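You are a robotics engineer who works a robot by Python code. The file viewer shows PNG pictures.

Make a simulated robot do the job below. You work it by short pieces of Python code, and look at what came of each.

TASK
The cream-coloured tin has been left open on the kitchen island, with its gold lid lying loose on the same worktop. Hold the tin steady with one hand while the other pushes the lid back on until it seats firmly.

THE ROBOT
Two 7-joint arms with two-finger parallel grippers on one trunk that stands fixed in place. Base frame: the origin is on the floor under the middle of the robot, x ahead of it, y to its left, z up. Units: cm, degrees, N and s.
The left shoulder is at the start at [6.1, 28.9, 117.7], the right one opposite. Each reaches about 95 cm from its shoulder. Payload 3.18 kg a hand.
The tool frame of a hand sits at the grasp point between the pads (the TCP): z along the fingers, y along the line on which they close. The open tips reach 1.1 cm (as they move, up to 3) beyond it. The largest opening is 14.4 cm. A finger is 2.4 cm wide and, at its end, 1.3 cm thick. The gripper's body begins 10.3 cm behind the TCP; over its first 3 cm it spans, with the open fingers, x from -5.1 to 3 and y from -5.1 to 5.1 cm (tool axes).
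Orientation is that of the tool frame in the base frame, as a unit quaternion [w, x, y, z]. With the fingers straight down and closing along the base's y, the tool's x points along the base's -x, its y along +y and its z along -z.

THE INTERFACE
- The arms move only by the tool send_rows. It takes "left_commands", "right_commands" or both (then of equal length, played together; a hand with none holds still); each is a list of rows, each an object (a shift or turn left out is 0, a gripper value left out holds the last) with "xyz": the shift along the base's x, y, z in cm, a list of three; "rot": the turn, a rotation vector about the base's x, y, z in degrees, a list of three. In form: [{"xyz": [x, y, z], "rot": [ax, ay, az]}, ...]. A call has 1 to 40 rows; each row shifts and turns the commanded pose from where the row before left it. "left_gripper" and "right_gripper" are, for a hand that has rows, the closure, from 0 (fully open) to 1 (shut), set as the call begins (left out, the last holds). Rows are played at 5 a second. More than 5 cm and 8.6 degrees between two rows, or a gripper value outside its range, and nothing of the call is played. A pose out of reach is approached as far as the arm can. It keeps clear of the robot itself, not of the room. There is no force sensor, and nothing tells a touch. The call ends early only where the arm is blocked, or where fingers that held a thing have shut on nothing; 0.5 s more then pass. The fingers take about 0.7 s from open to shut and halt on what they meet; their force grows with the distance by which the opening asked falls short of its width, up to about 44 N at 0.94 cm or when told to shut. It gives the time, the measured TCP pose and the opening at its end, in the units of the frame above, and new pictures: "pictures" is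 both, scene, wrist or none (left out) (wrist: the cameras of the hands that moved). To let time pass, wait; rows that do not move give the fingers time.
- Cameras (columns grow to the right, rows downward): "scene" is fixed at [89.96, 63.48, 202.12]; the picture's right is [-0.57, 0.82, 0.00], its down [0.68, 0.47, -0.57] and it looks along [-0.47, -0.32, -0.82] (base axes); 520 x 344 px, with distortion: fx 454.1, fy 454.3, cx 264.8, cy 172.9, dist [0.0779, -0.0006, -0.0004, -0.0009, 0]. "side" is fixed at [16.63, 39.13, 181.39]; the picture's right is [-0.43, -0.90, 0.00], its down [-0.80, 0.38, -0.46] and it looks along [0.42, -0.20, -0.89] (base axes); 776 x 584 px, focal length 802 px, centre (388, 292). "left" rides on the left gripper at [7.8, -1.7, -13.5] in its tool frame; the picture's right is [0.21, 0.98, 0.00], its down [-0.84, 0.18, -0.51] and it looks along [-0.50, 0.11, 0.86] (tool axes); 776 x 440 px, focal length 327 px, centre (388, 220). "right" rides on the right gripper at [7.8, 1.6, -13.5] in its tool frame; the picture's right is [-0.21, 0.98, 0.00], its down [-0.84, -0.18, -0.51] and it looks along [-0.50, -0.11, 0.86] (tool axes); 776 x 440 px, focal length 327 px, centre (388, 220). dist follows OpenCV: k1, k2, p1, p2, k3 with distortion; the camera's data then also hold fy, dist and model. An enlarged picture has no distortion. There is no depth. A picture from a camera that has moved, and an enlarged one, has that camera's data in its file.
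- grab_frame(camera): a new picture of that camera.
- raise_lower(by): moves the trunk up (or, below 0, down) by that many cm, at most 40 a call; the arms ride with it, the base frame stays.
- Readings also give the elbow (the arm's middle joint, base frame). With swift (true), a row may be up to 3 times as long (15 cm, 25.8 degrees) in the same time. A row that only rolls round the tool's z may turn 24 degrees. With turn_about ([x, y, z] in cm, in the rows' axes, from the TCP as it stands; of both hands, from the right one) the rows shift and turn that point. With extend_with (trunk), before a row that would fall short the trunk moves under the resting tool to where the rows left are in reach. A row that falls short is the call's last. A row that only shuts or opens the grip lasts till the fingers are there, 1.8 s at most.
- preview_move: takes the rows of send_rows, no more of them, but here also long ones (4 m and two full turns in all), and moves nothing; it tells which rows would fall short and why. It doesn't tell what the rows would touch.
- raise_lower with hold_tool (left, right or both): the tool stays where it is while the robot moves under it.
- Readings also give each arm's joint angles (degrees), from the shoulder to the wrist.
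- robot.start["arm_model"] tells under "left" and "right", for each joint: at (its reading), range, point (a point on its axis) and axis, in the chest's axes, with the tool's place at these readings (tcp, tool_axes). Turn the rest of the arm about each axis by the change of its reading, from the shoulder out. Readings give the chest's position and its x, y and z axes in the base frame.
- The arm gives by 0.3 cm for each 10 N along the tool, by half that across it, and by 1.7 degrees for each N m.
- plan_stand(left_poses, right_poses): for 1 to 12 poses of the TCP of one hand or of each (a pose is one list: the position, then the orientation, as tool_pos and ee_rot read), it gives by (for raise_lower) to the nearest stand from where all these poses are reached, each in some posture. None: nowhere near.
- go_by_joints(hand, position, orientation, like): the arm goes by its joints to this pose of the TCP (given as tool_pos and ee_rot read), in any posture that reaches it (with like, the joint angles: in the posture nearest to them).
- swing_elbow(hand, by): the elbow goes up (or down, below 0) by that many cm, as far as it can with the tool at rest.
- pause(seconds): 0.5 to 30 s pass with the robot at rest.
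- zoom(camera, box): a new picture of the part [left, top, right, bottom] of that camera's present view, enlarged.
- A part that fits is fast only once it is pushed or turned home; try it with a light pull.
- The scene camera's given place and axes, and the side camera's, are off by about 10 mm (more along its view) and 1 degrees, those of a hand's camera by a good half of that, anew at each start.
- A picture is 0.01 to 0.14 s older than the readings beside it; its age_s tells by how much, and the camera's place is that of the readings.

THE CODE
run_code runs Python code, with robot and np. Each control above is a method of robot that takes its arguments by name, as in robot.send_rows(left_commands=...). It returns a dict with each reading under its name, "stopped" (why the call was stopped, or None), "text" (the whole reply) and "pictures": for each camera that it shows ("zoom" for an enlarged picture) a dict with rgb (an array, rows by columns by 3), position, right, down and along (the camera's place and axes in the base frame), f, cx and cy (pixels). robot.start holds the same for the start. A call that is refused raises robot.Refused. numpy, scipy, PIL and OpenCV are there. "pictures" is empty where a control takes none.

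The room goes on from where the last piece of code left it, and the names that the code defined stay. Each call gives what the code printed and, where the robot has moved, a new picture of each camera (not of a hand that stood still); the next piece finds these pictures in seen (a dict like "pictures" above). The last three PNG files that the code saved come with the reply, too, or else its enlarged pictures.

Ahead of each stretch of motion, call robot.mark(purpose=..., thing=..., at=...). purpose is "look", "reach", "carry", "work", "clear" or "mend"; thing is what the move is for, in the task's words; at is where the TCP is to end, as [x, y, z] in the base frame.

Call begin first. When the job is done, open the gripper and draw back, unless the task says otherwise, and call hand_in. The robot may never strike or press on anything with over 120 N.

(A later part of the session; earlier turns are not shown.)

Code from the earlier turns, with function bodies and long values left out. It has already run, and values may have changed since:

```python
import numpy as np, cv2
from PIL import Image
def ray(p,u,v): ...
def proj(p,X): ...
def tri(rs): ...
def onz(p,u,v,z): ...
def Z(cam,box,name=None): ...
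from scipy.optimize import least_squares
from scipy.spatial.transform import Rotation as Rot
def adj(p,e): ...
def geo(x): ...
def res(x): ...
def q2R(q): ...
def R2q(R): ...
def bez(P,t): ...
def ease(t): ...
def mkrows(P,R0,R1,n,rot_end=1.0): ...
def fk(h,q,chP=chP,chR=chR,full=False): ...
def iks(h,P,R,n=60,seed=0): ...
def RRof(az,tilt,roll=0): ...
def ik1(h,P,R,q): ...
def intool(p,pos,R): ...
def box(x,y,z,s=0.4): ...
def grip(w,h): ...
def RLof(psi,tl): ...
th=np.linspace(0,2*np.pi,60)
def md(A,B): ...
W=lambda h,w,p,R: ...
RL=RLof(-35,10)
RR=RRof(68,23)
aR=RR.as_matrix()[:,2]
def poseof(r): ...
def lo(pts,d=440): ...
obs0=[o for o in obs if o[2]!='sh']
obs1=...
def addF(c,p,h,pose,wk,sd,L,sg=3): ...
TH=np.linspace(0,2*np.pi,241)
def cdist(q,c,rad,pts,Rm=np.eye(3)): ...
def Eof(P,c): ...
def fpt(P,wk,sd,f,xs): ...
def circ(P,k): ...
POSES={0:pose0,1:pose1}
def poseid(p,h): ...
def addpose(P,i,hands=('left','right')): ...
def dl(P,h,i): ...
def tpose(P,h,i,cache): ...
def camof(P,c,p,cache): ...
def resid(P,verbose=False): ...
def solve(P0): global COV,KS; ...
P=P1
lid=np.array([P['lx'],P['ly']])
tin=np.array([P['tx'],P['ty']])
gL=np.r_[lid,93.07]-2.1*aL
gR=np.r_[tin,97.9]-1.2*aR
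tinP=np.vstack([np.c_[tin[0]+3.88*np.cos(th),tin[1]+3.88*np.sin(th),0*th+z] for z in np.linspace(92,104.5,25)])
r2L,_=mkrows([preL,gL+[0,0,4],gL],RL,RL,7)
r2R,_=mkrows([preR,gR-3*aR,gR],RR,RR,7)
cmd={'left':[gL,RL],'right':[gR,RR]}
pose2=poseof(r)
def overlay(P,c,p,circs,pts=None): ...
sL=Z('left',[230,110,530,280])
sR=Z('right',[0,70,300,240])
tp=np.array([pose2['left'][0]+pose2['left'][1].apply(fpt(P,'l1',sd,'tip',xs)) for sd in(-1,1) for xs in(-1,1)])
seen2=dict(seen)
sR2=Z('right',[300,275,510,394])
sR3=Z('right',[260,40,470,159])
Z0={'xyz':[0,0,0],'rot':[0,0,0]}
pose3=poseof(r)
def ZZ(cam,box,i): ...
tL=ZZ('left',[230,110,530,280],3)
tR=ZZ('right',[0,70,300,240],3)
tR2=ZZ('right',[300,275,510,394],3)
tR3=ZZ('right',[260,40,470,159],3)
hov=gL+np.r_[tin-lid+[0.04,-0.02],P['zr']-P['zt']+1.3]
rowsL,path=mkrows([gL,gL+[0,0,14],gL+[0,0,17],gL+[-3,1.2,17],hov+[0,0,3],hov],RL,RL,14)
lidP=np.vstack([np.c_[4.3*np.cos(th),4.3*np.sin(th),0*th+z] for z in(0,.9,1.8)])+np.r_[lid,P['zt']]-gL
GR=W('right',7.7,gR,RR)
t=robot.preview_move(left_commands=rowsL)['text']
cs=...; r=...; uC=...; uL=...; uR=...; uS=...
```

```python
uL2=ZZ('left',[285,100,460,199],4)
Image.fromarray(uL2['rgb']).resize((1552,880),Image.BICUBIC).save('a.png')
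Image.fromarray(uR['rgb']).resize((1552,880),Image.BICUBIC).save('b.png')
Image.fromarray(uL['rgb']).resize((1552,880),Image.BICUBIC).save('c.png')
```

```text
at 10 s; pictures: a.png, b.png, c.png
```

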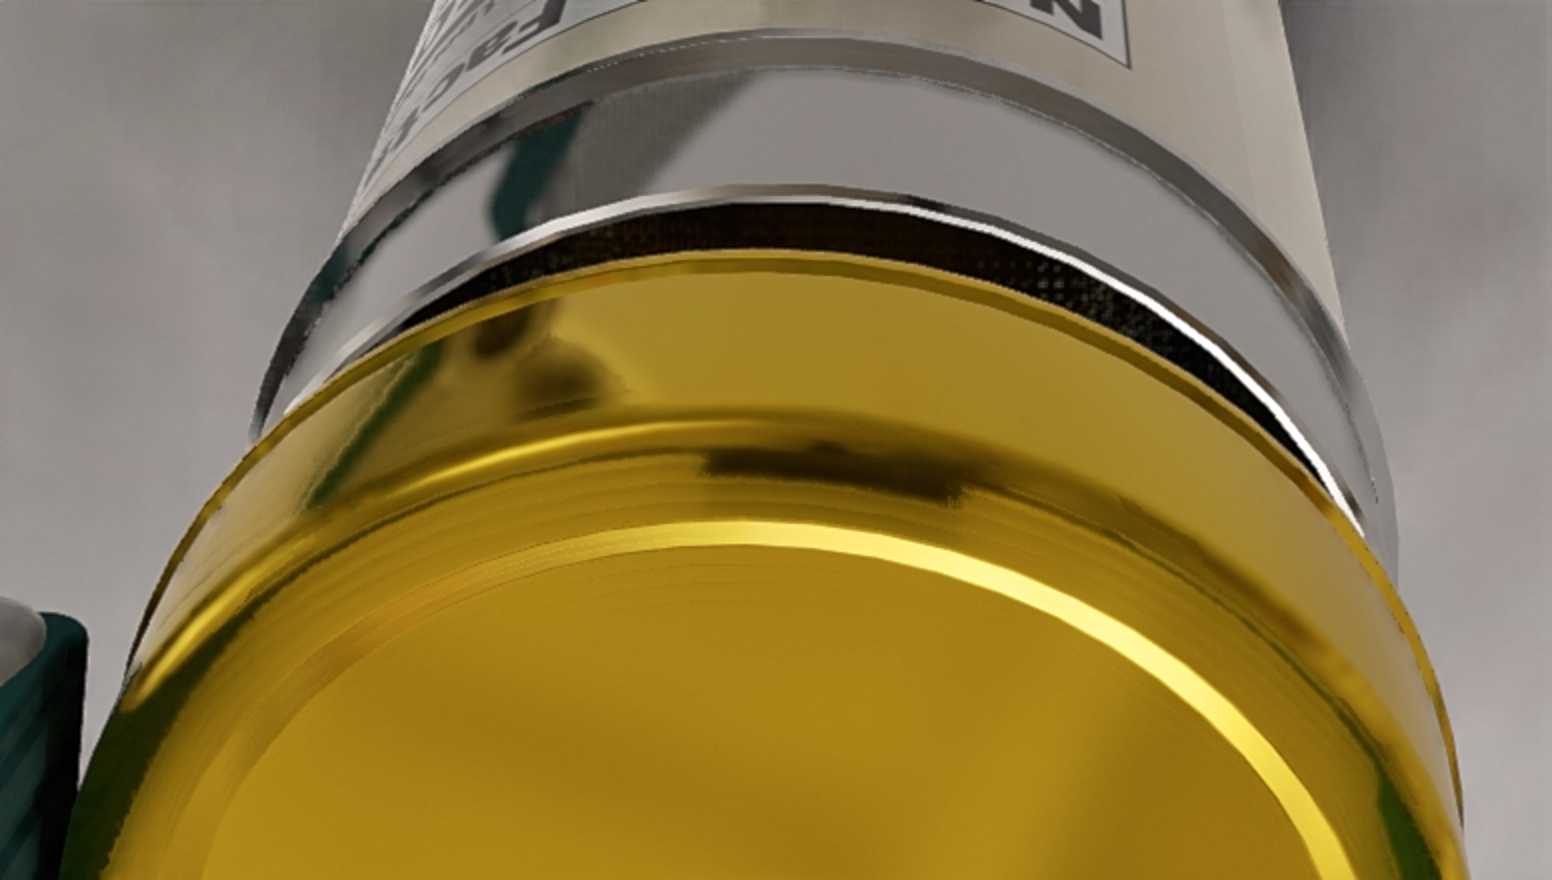

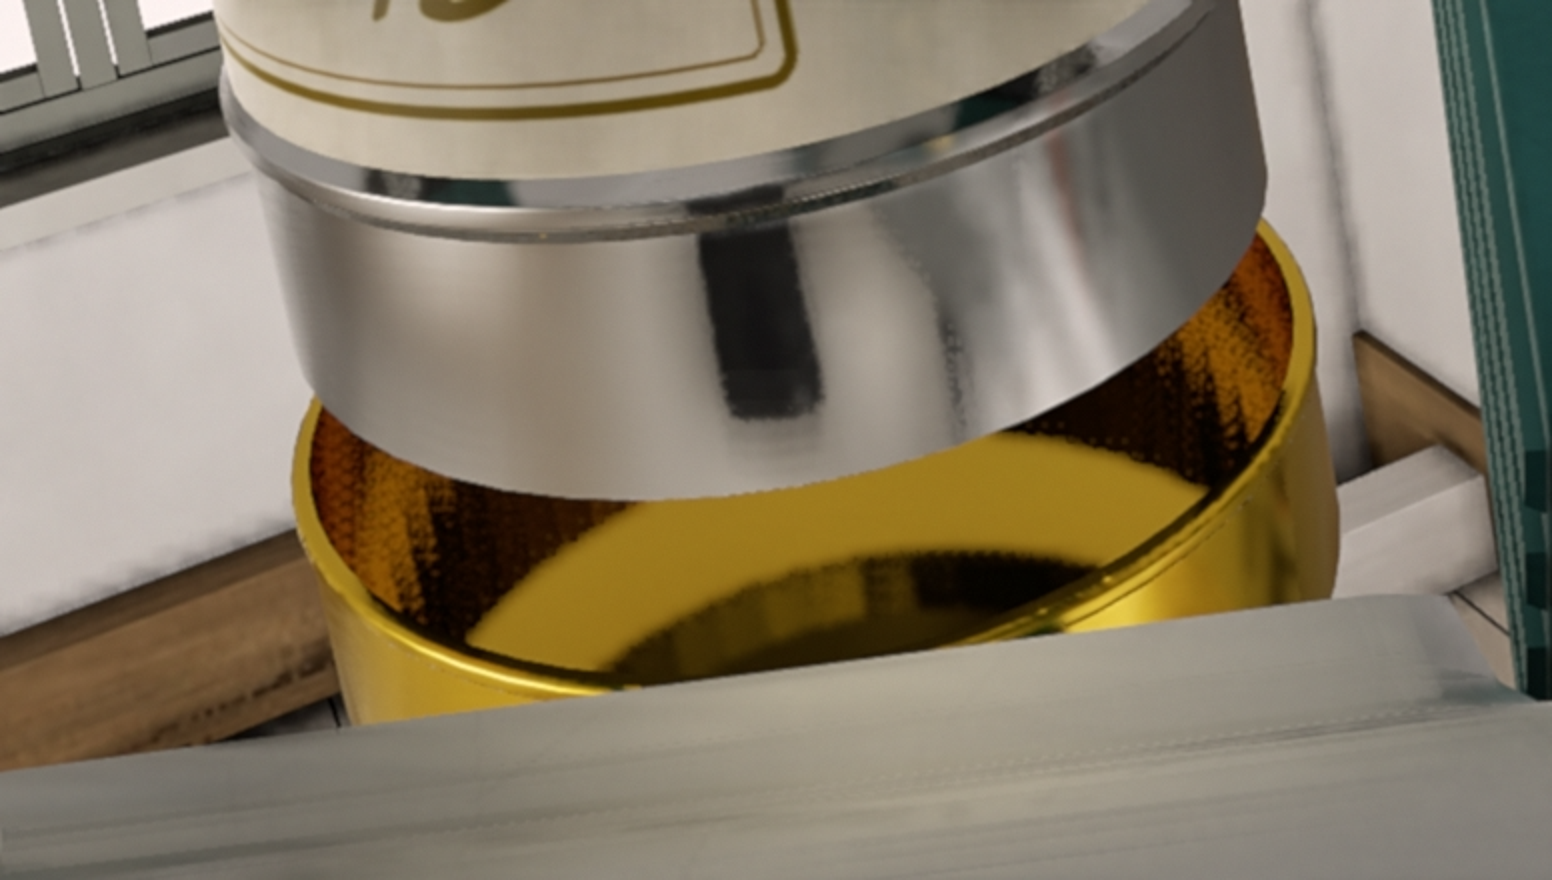

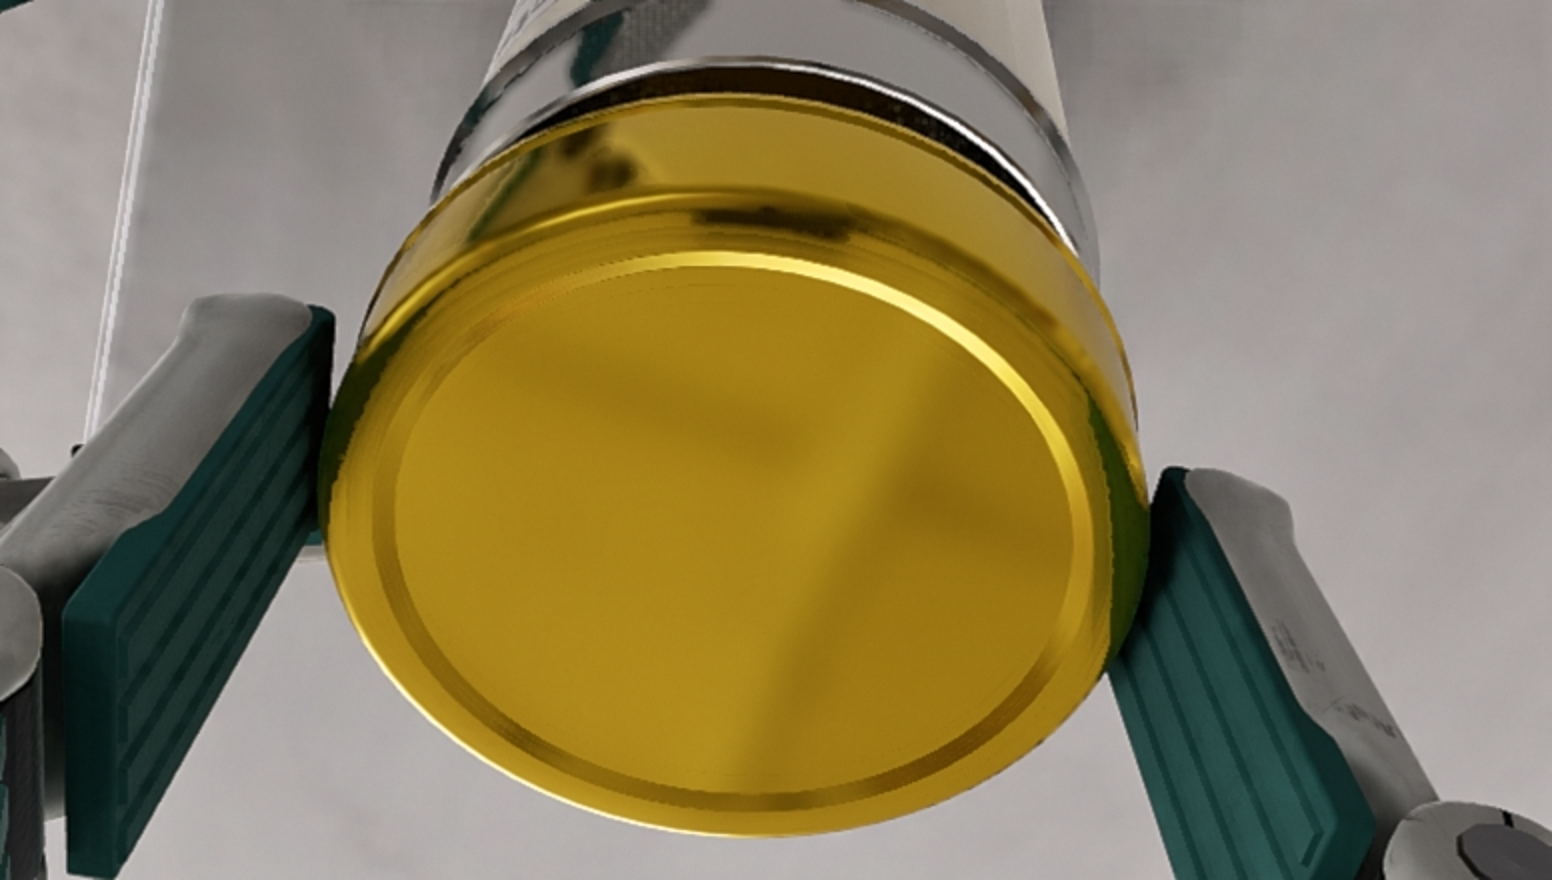

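```python
def hf(pts): return [((u-.5)/2,(v-.5)/2) for u,v in pts]
P.update(ux=P['tx']+.04,uy=P['ty'],hx=0.,hy=0.,hz=1.25,ha=0.,hb=0.)
def rim2(P,c=None): return ([P['ux'],P['uy'],P['zr']],P['rr'])
def sh2(P,c=None): return ([P['ux'],P['uy'],P['zs']],P['rs'])
def tb2(P,c=None): return ([P['ux'],P['uy'],P['zt']+.03],P['rt'])
def hR(P): return Rot.from_rotvec(np.radians([P['ha'],P['hb'],0])).as_matrix()
def lb2(P,c=None): return (np.array([P['ux']+P['hx'],P['uy']+P['hy'],P['zr']+P['hz']+.05]),P['rlb'],hR(P))
def lt2(P,c=None):
    c_,_,R=lb2(P);return (c_+R[:,2]*(P['zl']-P['zt']-.05),P['rl'],R)
obs4=[
('left',uL2,rim2,hf([(284,408),(350,342),(450,270),(560,218),(690,188),(790,184),(910,196),(1030,231),(1140,288),(1240,363),(1320,452),(1360,520)])),
('left',uL2,lb2,hf([(135,640),(195,517),(280,417),(400,335),(540,277),(680,252),(780,249),(900,263),(1040,303),(1170,363),(1280,442),(1370,545),(1435,680),(1460,790)])),
('left',uL2,sh2,hf([(330,290),(440,185),(590,102),(760,70),(880,70),(1000,97),(1130,163),(1250,270),(1340,400)])),
('right',uR,rim2,hf([(305,375),(345,425),(430,469),(540,495),(660,500),(800,486),(940,454),(1070,399),(1170,335),(1240,260),(1266,195)])),
('right',uR,sh2,hf([(290,190),(400,228),(540,243),(690,234),(850,202),(1000,152),(1120,90),(1195,30)])),
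('right',uR,lb2,hf([(312,403),(292,470),(302,540),(350,610),(430,665),(520,695),(1265,220),(1305,280),(1316,350),(1290,440),(1220,525),(1130,590)])),
('left',uL,lt2,hf([(318,490),(335,585),(400,688),(500,770),(630,822),(760,837),(900,815),(1020,757),(1105,672),(1148,560)])),
('right',tR3,tb2,[(72,210),(110,175),(190,132),(290,98),(390,76),(490,66),(570,69),(630,82),(672,106)]),
('right',tR2,rim2,lo([(148,735),(190,775),(260,798),(350,806),(440,795),(520,772),(600,732),(660,680),(676,630)])),
('side',uS,tb2,[(277,468),(305,518),(350,552),(410,565),(470,551)]),
('side',uS,lb2,[(360,373),(420,363),(475,333),(515,288),(222,270)]),
('scene',uC,lt2,[(161,135),(170,100),(195,73),(170,168)]),
('scene',uC,lb2,[(185,196),(210,211),(240,216)]),
]
OBS=obs0+obs1+obs4
P=solve(P);_=resid(P,True)
```

```text
cost 110.5290195996512 459
lx 65.68(0.05), ly 23.38(0.05), zl 93.68(0.05), rl 3.96(0.01), rlb 4.06(0.01), tx 53.82(0.03), ty 28.41(0.04), zr 104.50(0.04), rr 3.84(0.01), zs 102.76(0.04), rs 3.84(0.01), zt 91.97(0.05), rt 3.95(0.02), hw 1.18(0.01), pl 5.60(0.04), dy 0.00(0.02), dyr 0.17(0.02), kx 1.32(0.03), ky 1.40(0.03), kz 6.02(0.04), l0 1.07(0.04), r0 1.07(0.04), l1 2.29(0.06), r1 2.24(0.05), side0 0.54(0.16), side1 -0.25(0.14), side2 1.06(0.22), side3 -0.61(0.09), side4 0.36(0.10), side5 0.44(0.15), scene0 -0.24(0.44), scene1 -0.49(0.40), scene2 -0.19(0.42), scene3 -0.85(0.22), scene4 -0.03(0.24), scene5 0.00(0.20), left0 0.62(0.03), left1 -0.44(0.04), left2 0.67(0.06), left3 0.46(0.11), left4 0.55(0.11), left5 0.47(0.08), right0 -0.06(0.04), right1 -0.06(0.04), right2 0.01(0.06), right3 0.00(0.10), right4 0.45(0.12), right5 0.31(0.07), ux 53.77(0.03), uy 28.38(0.04), hx 0.04(0.01), hy -0.04(0.01), hz 1.17(0.02), ha -0.67(0.40), hb 0.21(0.30)
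left 0 [ 0.02  0.01  0.05 -0.    0.01  0.04]
right 0 [ 0.01  0.02  0.02  0.1  -0.03  0.03]
left 1 [-0.03 -0.   -0.05  0.09  0.04  0.06]
right 1 [ 0.05  0.06 -0.02  0.03  0.01 -0.06]
left 2 [-0.  0.  0. -0.  0. -0.]
right 2 [ 0. -0.  0.  0. -0.  0.]
left 3 [ 0.  0.  0.  0. -0.  0.]
right 3 [-0.01 -0.04 -0.02  0.03  0.08 -0.  ]
left 4 [-0.03 -0.01  0.02 -0.03  0.01 -0.  ]
right 4 [ 0.   -0.03 -0.01 -0.03 -0.03 -0.  ]
right lt 1.6 [-0.3 -0.7  1.3  1.   1.9  1.1  0.2 -0.3 -0.2  0.9  0.5 -1.8 -0.5  0.8  0.7 -0.7 -0.8]
right lb 1.6 [-0.6 -1.5 -2.  -0.6 -0.2 -0.8  3.2]
side lt 1.8 [-0.3 -2.4  0.2  0.5 -0.8 -0.7 -0.6 -0.5  0.2 -1.4 -2.4]
side lb 1.7 [-0.4  1.1  0.5 -0.4  0.1]
scene lt 1.4 [ 1.5  0.7  0.9 -0.4 -1.5 -0.3  1.2  1.8 -0.  -2.9]
side rim 1.7 [ 0.9  0.6  0.1  0.9 -0.1  0.1 -0.9 -1.1 -1.4  1.5  0.4 -1.9 -0.6 -1.2]
scene rim 1.4 [-1.  -0.4  0.2 -0.1 -0.7 -0.5  1.2  1.9  0.4 -0.6 -1.4 -2.1]
left rim 1.4 [-0.2  0.6  0.6  0.2 -0.2  0.   0.2  2.  -0.5 -0.3]
side tb 1.6 [ 1.8  0.7 -0.1  0.2  0.8 -0.5  0.5  0.1]
scene tb 1.3 [ 0.  -0.4 -0.3 -1.6 -0.4]
left tb 1.4 [ 0.   0.5 -0.  -2.  -1.3 -0.5]
right lb 1.9 [-1.5 -0.2  0.6  1.7  1.2  1.   0.2 -0.1  0.1 -0.1]
right lt 1.9 [ 0.3 -0.8  0.3  1.   1.   1.6  0.  -1.2 -0.2 -2.1  1.   2.  -0.8 -1.3]
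right tb 2.2 [ 6.8  0.8 -2.3  0.2  1.   0.1 -1.3 -2.6  0.6]
right rim 2.3 [ 0.6  1.6  0.4 -1.5 -0.9 -1.1  1.1 -0.3]
right sh 2.3 [-0.7  2.7  1.1 -2.7 -4.7 -1.   0.7 -5.4]
left lt 1.8 [-0.4  2.   4.8  1.2 -2.1 -1.9 -0.7  1.2  2.6 -1.6 -1.8 -0.3]
left lb 1.7 [ 0.  -0.3  0.5  0.6  0.5  0.2 -1.4]
left rim 3.4 [ 0.3  1.5  0.8  0.1  0.4 -0.1 -0.1  0.1  0.  -0.4]
left rim2 2.3 [ 1.3 -0.9 -1.   0.5  1.1  0.6  0.9  0.4 -1.  -0.7  0.4  0.7]
left lb2 2.4 [-0.6 -0.2  1.1  0.5  1.   0.2 -0.1 -1.2 -2.4 -1.3 -0.   0.2 -0.3  1.6]
left sh2 2.2 [ 0.8 -2.1 -0.5 -1.   1.4  1.9 -0.4 -2.8 -0.1]
right rim2 2.0 [ 0.6  0.2  0.7 -0.1 -0.1 -0.3 -1.4 -0.4 -0.1  0.3  0.5]
right sh2 2.0 [ 1.   2.1  0.5 -0.3  0.1  0.3  0.6  0. ]
right lb2 1.9 [ 0.8  0.1  0.3  0.2 -1.  -0.8  0.8  0.9  0.9 -0.4 -0.4  0.2]
left lt2 1.8 [ 1.4 -0.1 -1.8 -1.2 -0.6 -0.1 -0.2  0.1  0.8  1.1]
right tb2 2.2 [ 2.3 -0.8  0.4  1.4  2.   0.8 -1.9 -4.6 -0.2]
right rim2 2.1 [ 0.7  2.5  2.5 -0.4 -0.9 -0.9 -0.4 -2.1  0.4]
side tb2 1.6 [ 0.  -2.1 -1.1  0.1 -0.3]
side lb2 1.6 [ 5.6  2.6 -0.4 -2.2 -1.4]
scene lt2 1.4 [1.  0.4 0.5 2.7]
scene lb2 1.4 [0.3 0.4 0.4]
side left l1 -1 pin 1 [-5.1  3.4]
at 10 s; pictures: none, as the robot has not moved
```

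```python
def moveL(d,n,via=None,hold=0,**kw):
    p0,R=cmd['left'];p1=p0+np.array(d,float)
    rows,_=mkrows([p0]+([p0+via] if via is not None else [])+[p1],R,R,n)
    r=robot.send_rows(left_commands=rows+[Z0]*hold,**kw);cmd['left']=[p1,R]
    print('stopped',r['stopped'],'cmd',p1,'meas',r['left_tool_pos'],r['left_ee_rot'],r['left_width'],'| right',r['right_tool_pos'],r['right_ee_rot'],r['right_width'])
    if r['stopped']: print(r['text'])
    return r
def look(name='a.png'):
    a=Z('left',[230,110,530,280]);b=Z('right',[295,275,525,405])
    Image.fromarray(np.vstack([a['rgb'],b['rgb']])).save(name);return a,b
robot.mark(purpose='work',thing='push the gold lid onto the cream-coloured tin',at=(hov+[-.04,.04,-2.9]).tolist())
r=moveL([-.04,.04,-2.9],8,via=np.array([-.05,.05,-0.5]))
v5=look();POSES[5]=poseof(r);addpose(P,5)
```

```text
stopped None cmd [ 53.5   28.61 106.06] meas [53.45, 28.61, 106.3] [0.082, 0.299, 0.95, -0.028] 8.4 | right [53.33, 27.36, 98.4] [0.458, -0.468, 0.691, 0.308] 7.66
at 12 s; pictures: scene, left, side, a.png
```

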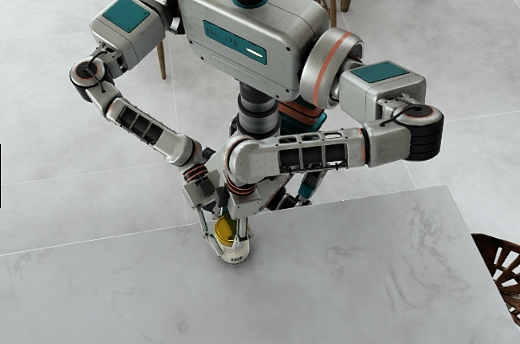

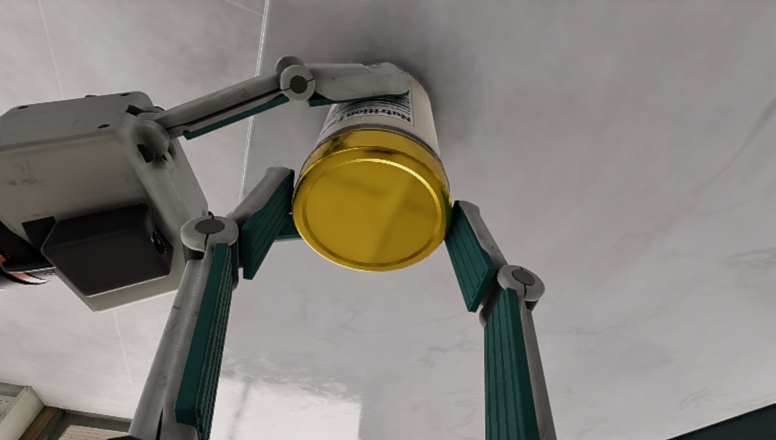

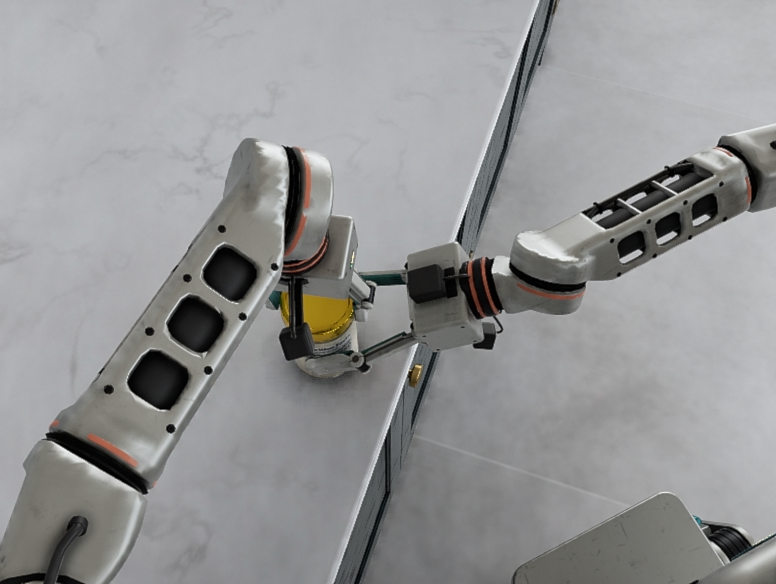

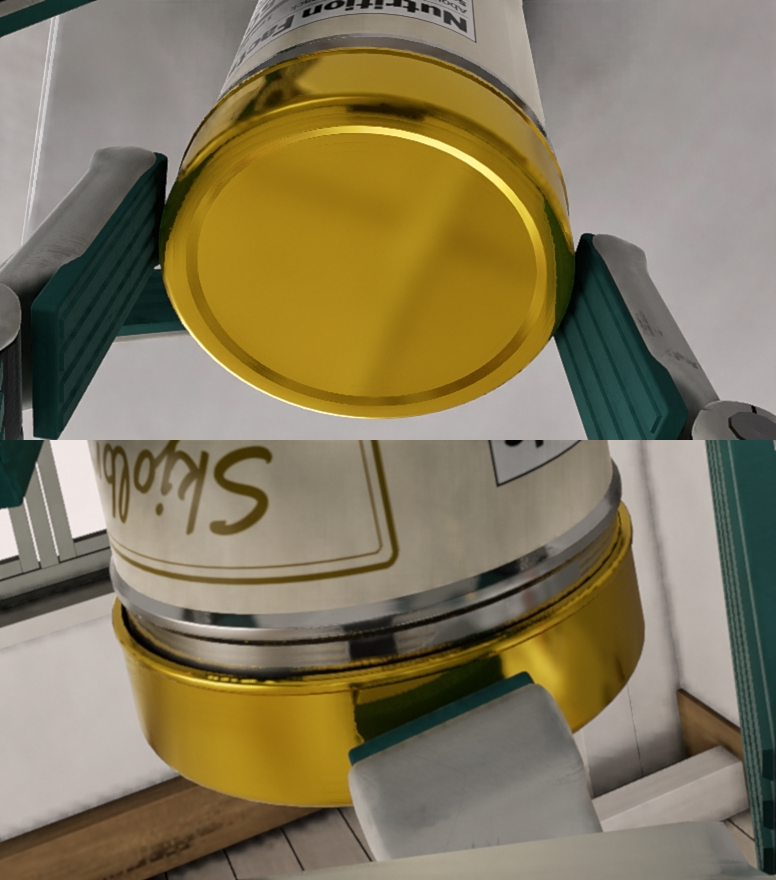

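```python
robot.mark(purpose='work',thing='press the gold lid home on the cream-coloured tin',at=[53.48,28.61,105.95])
r=moveL([0.04,-0.03,-1.1],5,hold=2)
v6=look()
```

```text
stopped None cmd [ 53.54  28.58 104.96] meas [53.33, 28.61, 106.3] [0.086, 0.297, 0.95, -0.029] 8.4 | right [53.34, 27.34, 98.4] [0.457, -0.467, 0.692, 0.307] 7.66
at 13 s; pictures: scene, side, a.png
```

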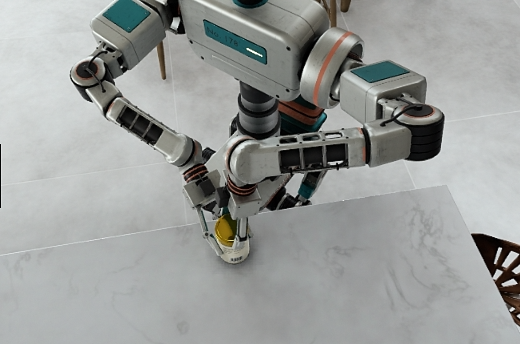

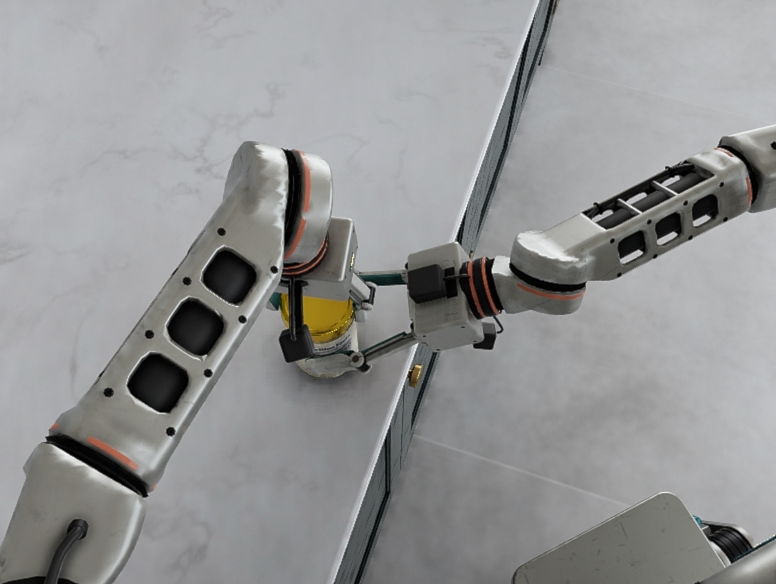

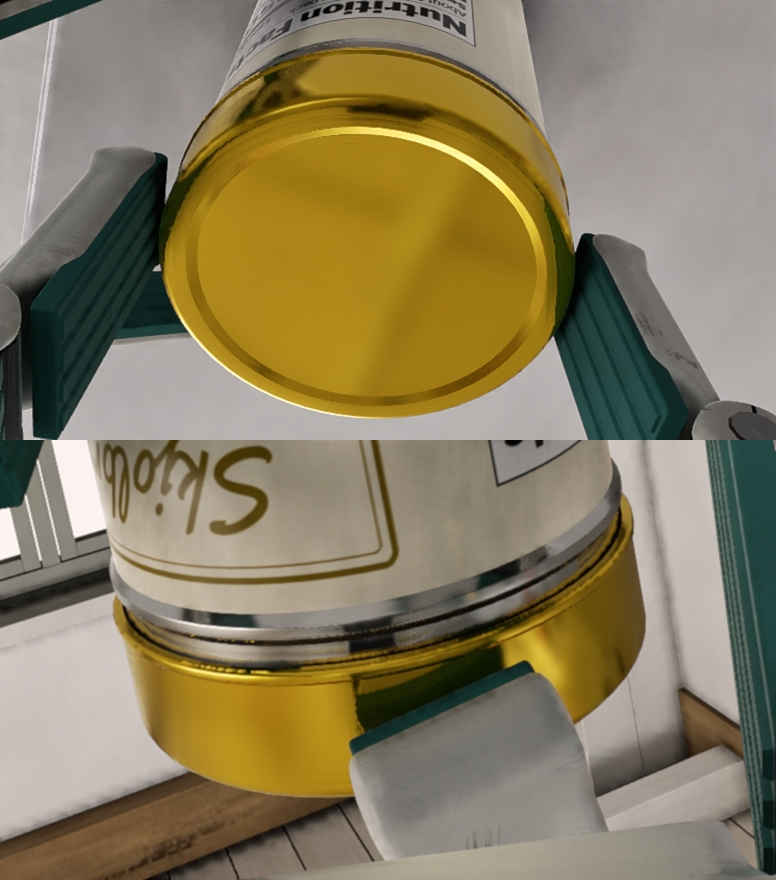

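```python
POSES[6]=poseof(r);addpose(P,6)
q=camof(P,'right',uR,{});c0,_,Rm=lb2(P)
pts=hf([(470,640),(540,575),(640,503),(1000,433),(1100,450),(1205,490)])
for rad in(3.8,3.88):
    s=least_squares(lambda x:cdist(q,c0+Rm[:,2]*(x[0]-.05),rad,pts,Rm),[1.6]);print('inside depth',rad,s.x,s.fun)
w1=Z('right',[315,285,495,387])
Image.fromarray(w1['rgb']).resize((1552,880),Image.BICUBIC).save('a.png')
ims=[]
for v in(v5,v6):
    p=v[1];p['pid']=4
    ims.append(p['rgb'])
for v,pts in((v5,lo([(143,738),(175,772),(240,797),(300,806),(345,807),(580,722),(620,685),(644,640)])),(v6,lo([(145,732),(178,765),(240,789),(300,797),(345,797),(580,716),(620,680),(646,632)]))):
    q=camof(P,'right',v[1],{})
    s=least_squares(lambda x:np.r_[cdist(q,[P['ux']+x[0],P['uy']+x[1],P['zr']+x[2]+P['zl']-P['zt']],P['rl'],pts),x[:2]/.03],[0,0,-1.4]);print(s.x,s.fun)
```

```text
inside depth 3.8 [3.23] [-1.35  2.08  0.38  0.97 -0.06 -2.5 ]
inside depth 3.88 [3.3] [-0.61  2.05 -0.19  0.43 -0.18 -1.74]
[ 0.06 -0.06 -1.41] [-0.57 -0.08  0.5  -1.21 -2.79  3.56  2.01 -3.19  1.89 -1.94]
[ 0.01 -0.04 -1.53] [-0.56 -0.03 -0.29 -0.96 -1.48  2.75  1.67 -3.29  0.48 -1.48]
at 13 s; pictures: a.png
```

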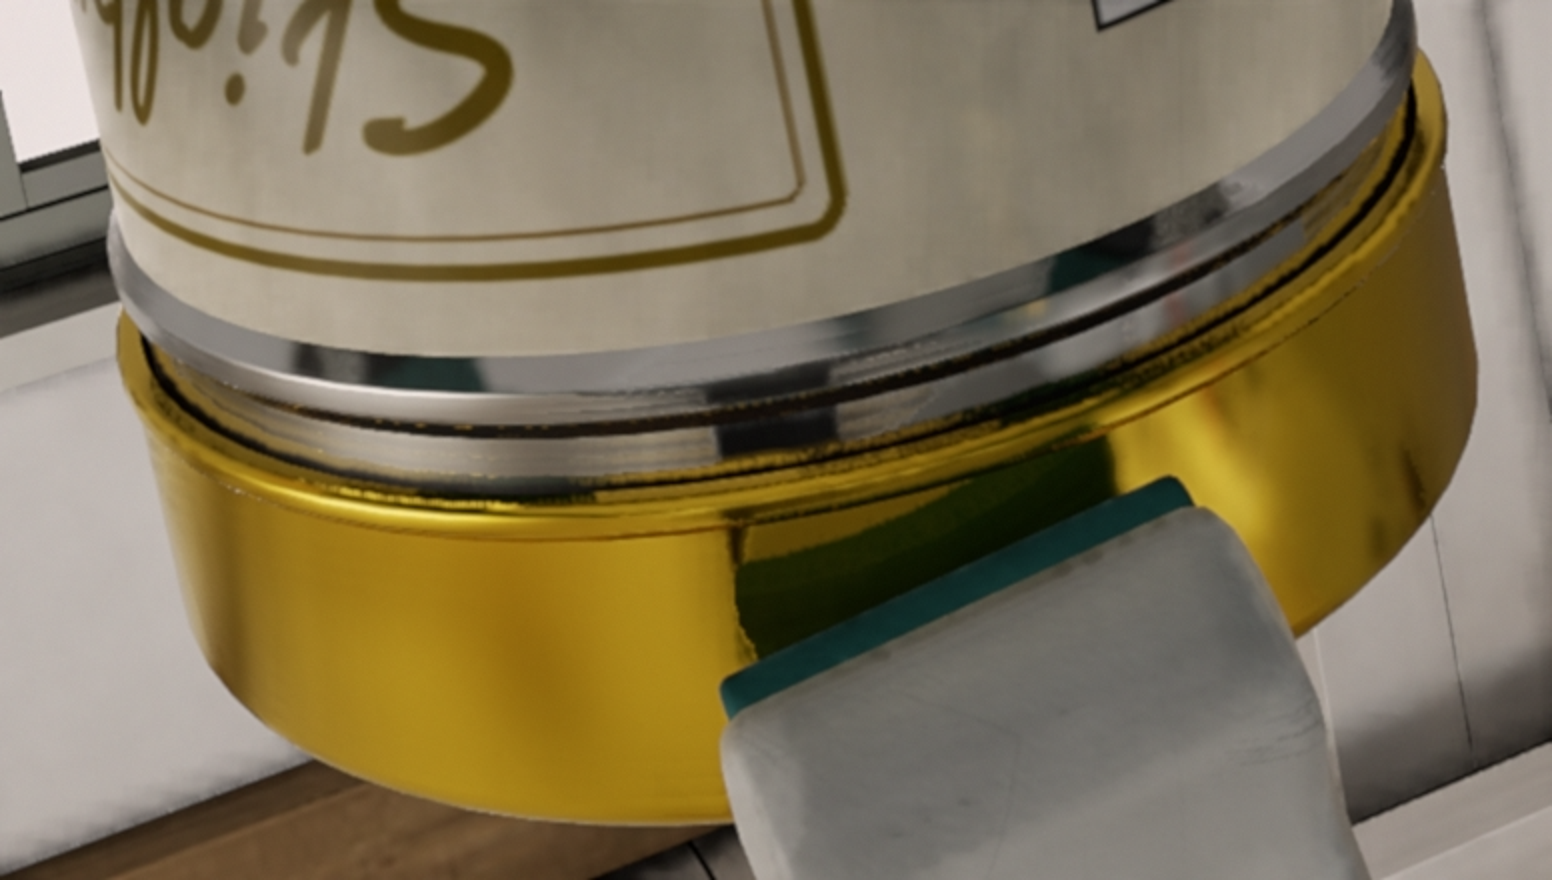

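```python
r=moveL([0.06,-0.02,-0.55],3,hold=2)
v7=look()
def shift(a,b,box):
    x0,y0,x1,y1=box;A=cv2.cvtColor(a['rgb'],cv2.COLOR_RGB2LAB)[...,2].astype(np.float32);B=cv2.cvtColor(b['rgb'],cv2.COLOR_RGB2LAB)[...,2].astype(np.float32)
    def edge(I):
        c=I[y0:y1,x0:x1].mean(1);t=(c[:4].mean()+c[-4:].mean())/2;i=np.where(c>t)[0][-1];return y0+i+(c[i]-t)/(c[i]-c[i+1])
    return edge(A),edge(B)
print(shift(v5[1],v6[1],(290,335,330,378)),shift(v6[1],v7[1],(290,325,330,372)))
print(r['text'])
```

```text
stopped None cmd [ 53.6   28.56 104.41] meas [53.44, 28.62, 106.08] [0.088, 0.298, 0.95, -0.027] 8.4 | right [53.34, 27.33, 98.4] [0.457, -0.467, 0.693, 0.306] 7.66
(np.float64(365.41416746377945), np.float64(355.904746055603)) (np.float64(355.5965905189514), np.float64(355.6653681397438))
t: 14.5
left_tool_pos: [53.44, 28.62, 106.08]
left_ee_rot: [0.088, 0.298, 0.95, -0.027]
left_width: 8.4
left_joint angles: [-48.0, 128.9, 60.8, 109.2, -96.5, 89.5, 170.3]
left_elbow: [26.55, 55.36, 132.3]
right_tool_pos: [53.34, 27.33, 98.4]
right_ee_rot: [0.457, -0.467, 0.693, 0.306]
right_width: 7.66
right_joint angles: [84.7, 2.5, -96.1, 92.2, -156.5, 32.2, -132.7]
right_elbow: [42.29, -27.44, 112.19]
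left joints allow a turn about the tool's z of: [340.0, 0.0]
trunk travel left (down, up): [-25.8, 11.1]
chest position: [3.93, -0.09, 117.86]
chest axes: [[0.9987, 0.0, -0.0506], [0.0, 1.0, 0.0003], [0.0506, -0.0003, 0.9987]]
at 15 s; pictures: scene, side, a.png
```

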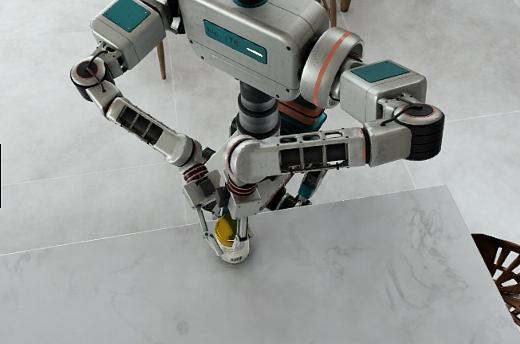

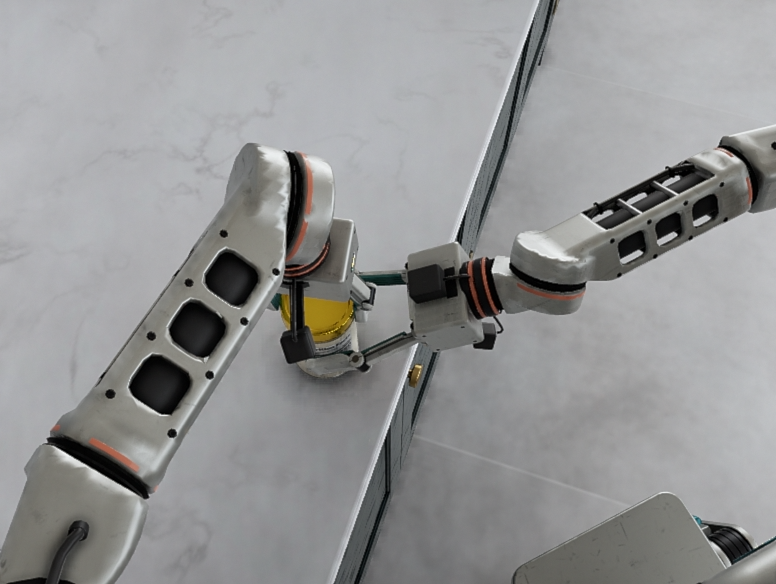

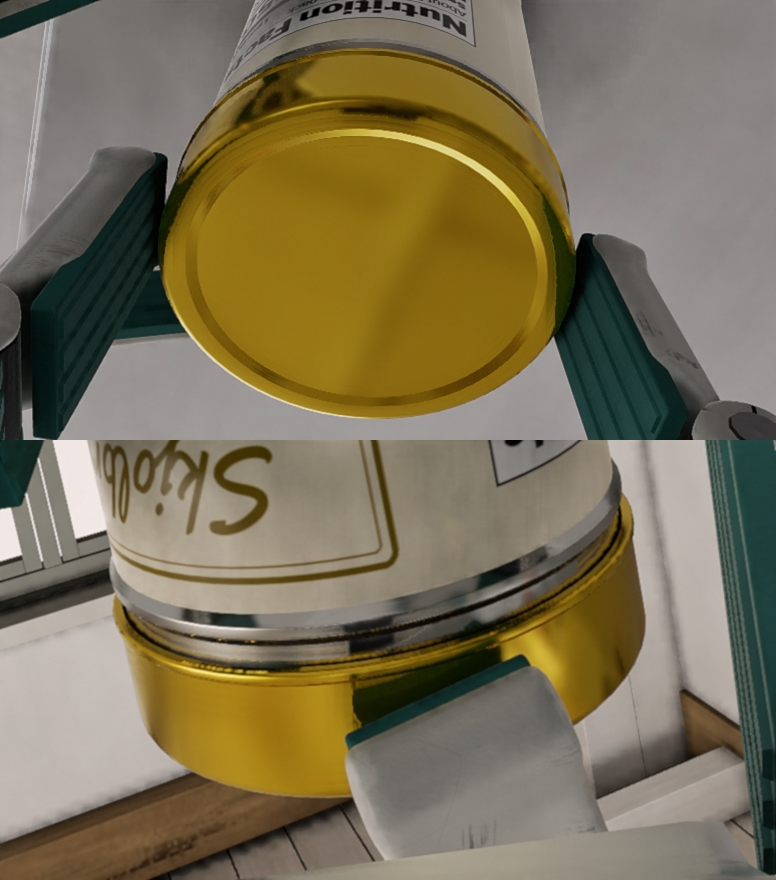

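```python
tgt=np.array([53.48,28.6,106.48])
robot.mark(purpose='work',thing='check the gold lid with a light pull',at=tgt.tolist())
r=moveL(tgt-cmd['left'][0],5,hold=1)
v8=look()
print(shift(v7[1],v8[1],(290,325,330,400)))
def tm(a,b,box,m=30):
    x0,y0,x1,y1=box;T=a['rgb'][y0:y1,x0:x1];S=b['rgb'][y0-m:y1+m,x0-m:x1+m]
    _,v,_,l=cv2.minMaxLoc(cv2.matchTemplate(S,T,cv2.TM_CCOEFF_NORMED));return l[0]-m,l[1]-m,round(v,3)
print('label',tm(v7[1],v8[1],(170,40,420,155)),'lid edge',tm(v7[1],v8[1],(130,270,330,370)))
```

```text
stopped None cmd [ 53.48  28.6  106.48] meas [53.48, 28.52, 106.41] [0.085, 0.299, 0.95, -0.025] 8.4 | right [53.34, 27.54, 98.66] [0.457, -0.465, 0.692, 0.31] 7.66
(np.float64(356.0779280513525), np.float64(356.4520503282547))
label (0, 0, 0.998) lid edge (-1, 0, 0.994)
at 16 s; pictures: scene, side, a.png
```

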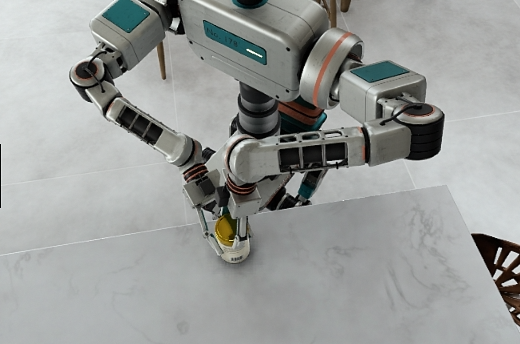

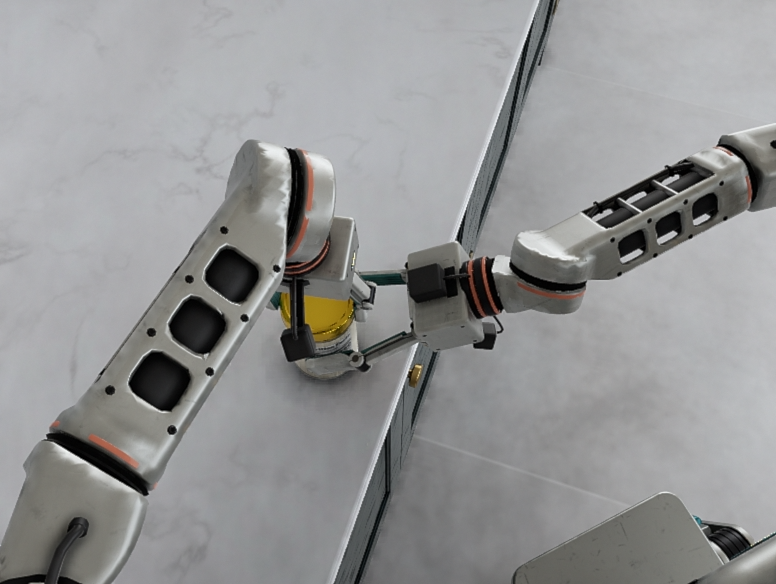

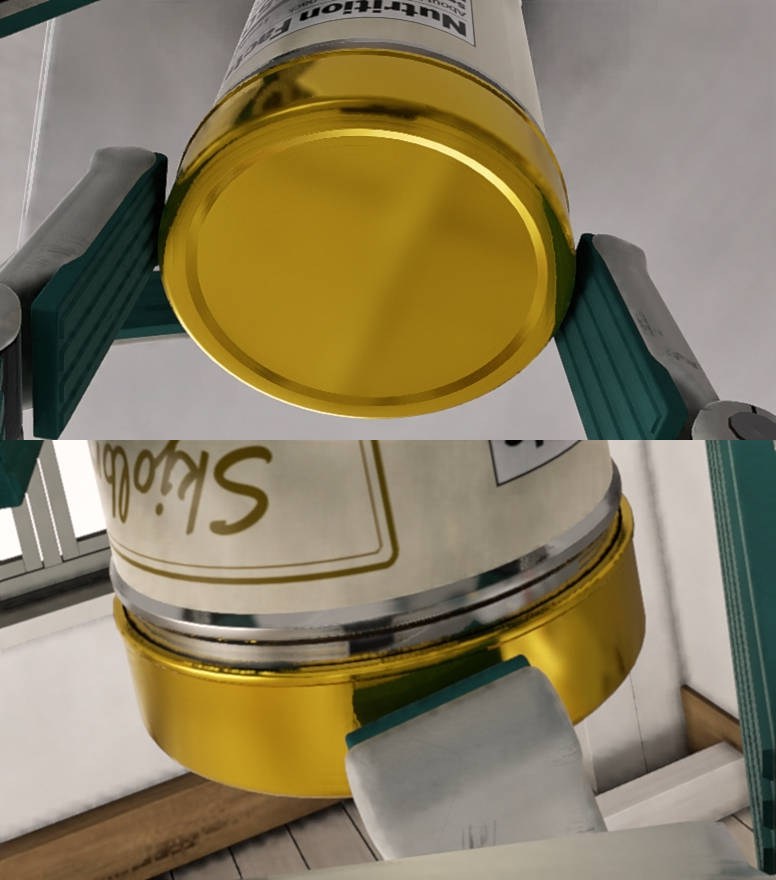

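```python
pL0=cmd['left'][0];endL=pL0+[0,4,12];endR=gR-12*aR+[0,0,1]
rl_,pl_=mkrows([pL0,pL0+[0,0,9],endL],RL,RL,9);rl_+=[Z0]*3;pl_+=[pl_[-1]]*3
rr_,pr_=mkrows([gR,gR-8*aR,endR],RR,RR,8);rr_=[Z0]*4+rr_;pr_=[(gR,RR)]*4+pr_
t=robot.preview_move(left_commands=rl_,right_commands=rr_)['text'];print(t)
cl=[round(md(W('left',10.3,*a_),W('right',10.7,*b_)),1) for a_,b_ in zip(pl_,pr_)];print(cl)
if 'every row' in t and min(cl)>1:
    robot.mark(purpose='clear',thing='gold lid (left hand) and cream-coloured tin (right hand)',at=endL.tolist())
    r=robot.send_rows(left_commands=[Z0],left_gripper=0.29);print(r['left_width'],r['right_tool_pos'],r['stopped'])
    if r['left_width']>9.8 and r['right_tool_pos'][2]<98.7:
        r=robot.send_rows(left_commands=rl_,right_commands=rr_,right_gripper=0.26);print(r['text'])
        f1=Z('right',[230,25,550,265],'a.png');f2=Z('side',[240,255,400,392],'b.png');f3=Z('left',[250,40,480,190],'c.png')
```

```text
every row is in reach
[np.float64(2.0), np.float64(2.0), np.float64(2.2), np.float64(3.6), np.float64(5.6), np.float64(8.0), np.float64(10.5), np.float64(12.7), np.float64(14.2), np.float64(14.0), np.float64(13.8), np.float64(13.8)]
10.19 [53.35, 27.38, 98.51] None
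t: 19.6
left_tool_pos: [53.42, 32.47, 118.36]
left_ee_rot: [0.083, 0.299, 0.95, -0.024]
left_width: 10.19
left_joint angles: [-35.3, 130.3, 60.2, 97.3, -93.1, 107.2, 152.1]
left_elbow: [23.44, 54.76, 136.61]
right_tool_pos: [49.24, 17.18, 104.11]
right_ee_rot: [0.457, -0.465, 0.692, 0.311]
right_width: 10.63
right_joint angles: [90.7, 19.3, -93.7, 115.9, -156.2, 39.6, -131.3]
right_elbow: [41.52, -37.9, 116.07]
left joints allow a turn about the tool's z of: [320.0, -20.0]
right joints allow a turn about the tool's z of: [360.0, -60.0]
trunk travel left (down, up): [-25.8, 11.1]
chest position: [4.14, 0.03, 117.72]
chest axes: [[0.9985, 0.0, -0.0553], [0.0, 1.0, 0.0001], [0.0553, -0.0001, 0.9985]]
at 20 s; pictures: scene, right, left, side, a.png, b.png, c.png
```

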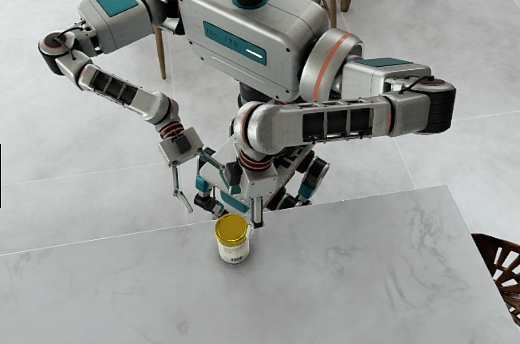

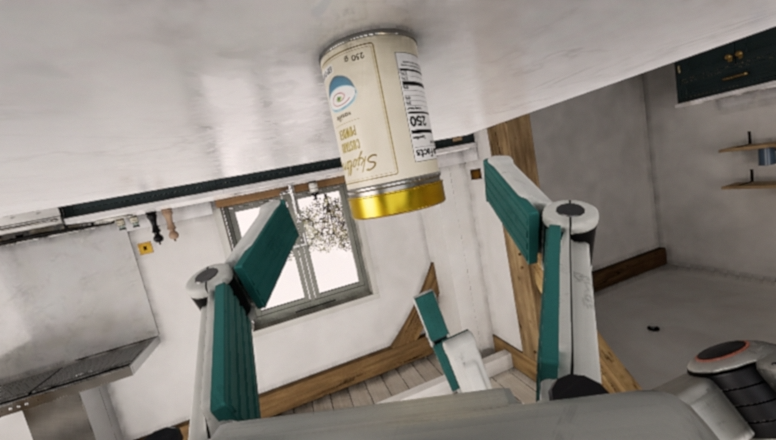

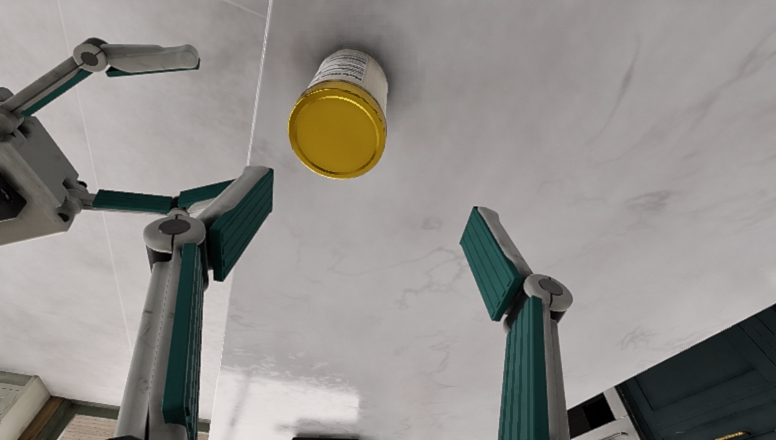

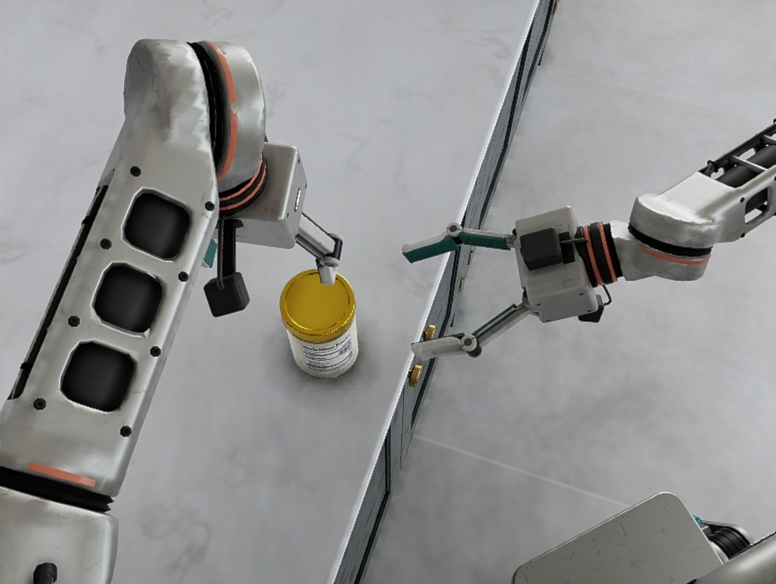

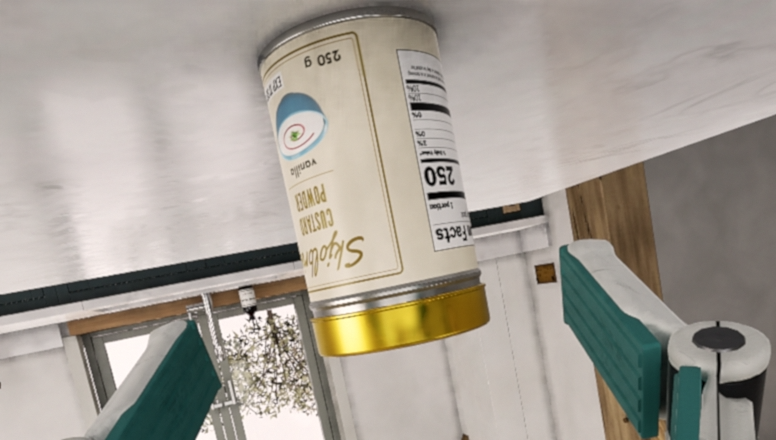

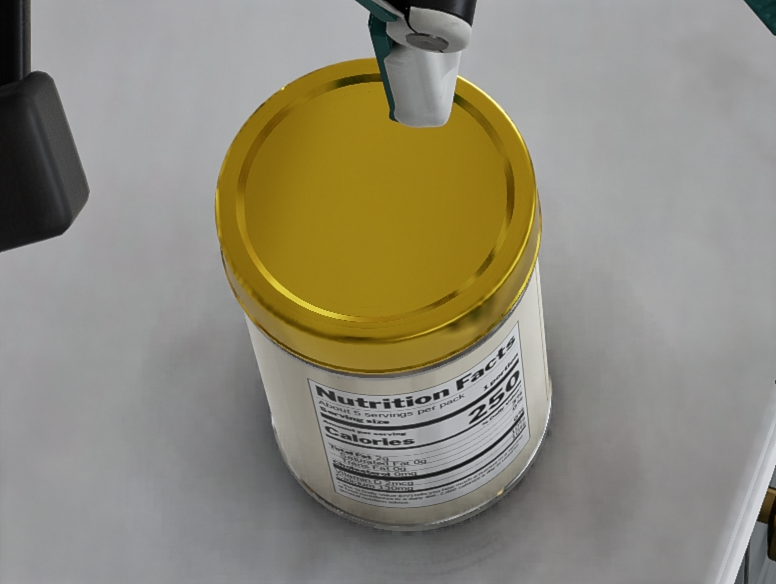

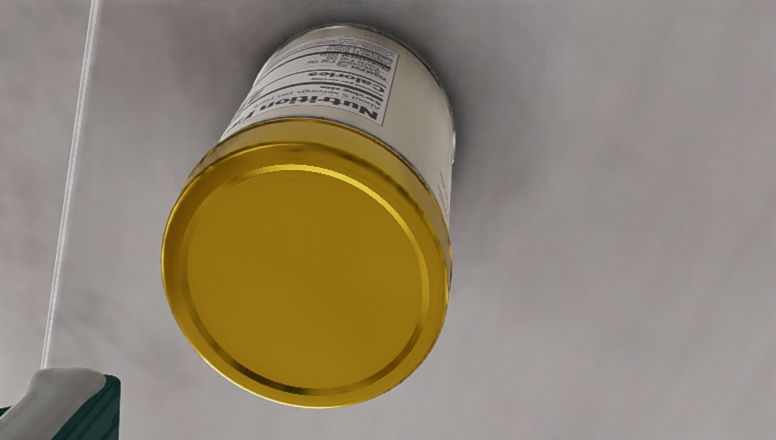

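```python
f4=Z('right',[330,155,460,229],'a.png')
```

```text
at 20 s; pictures: a.png
```

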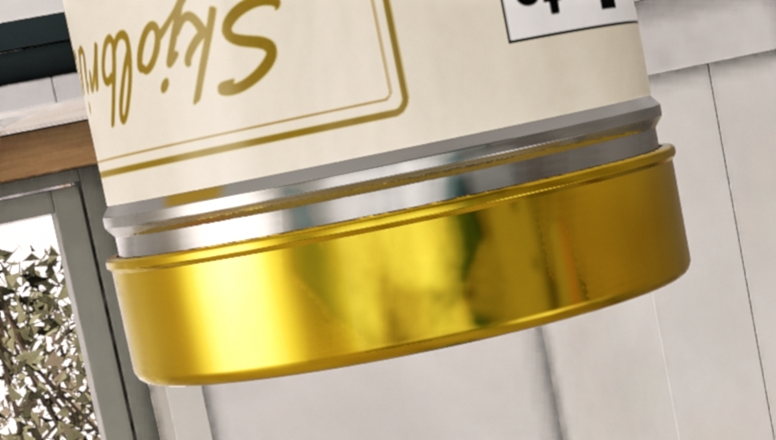

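Request:
hand_in()

```text
Handed in.
```

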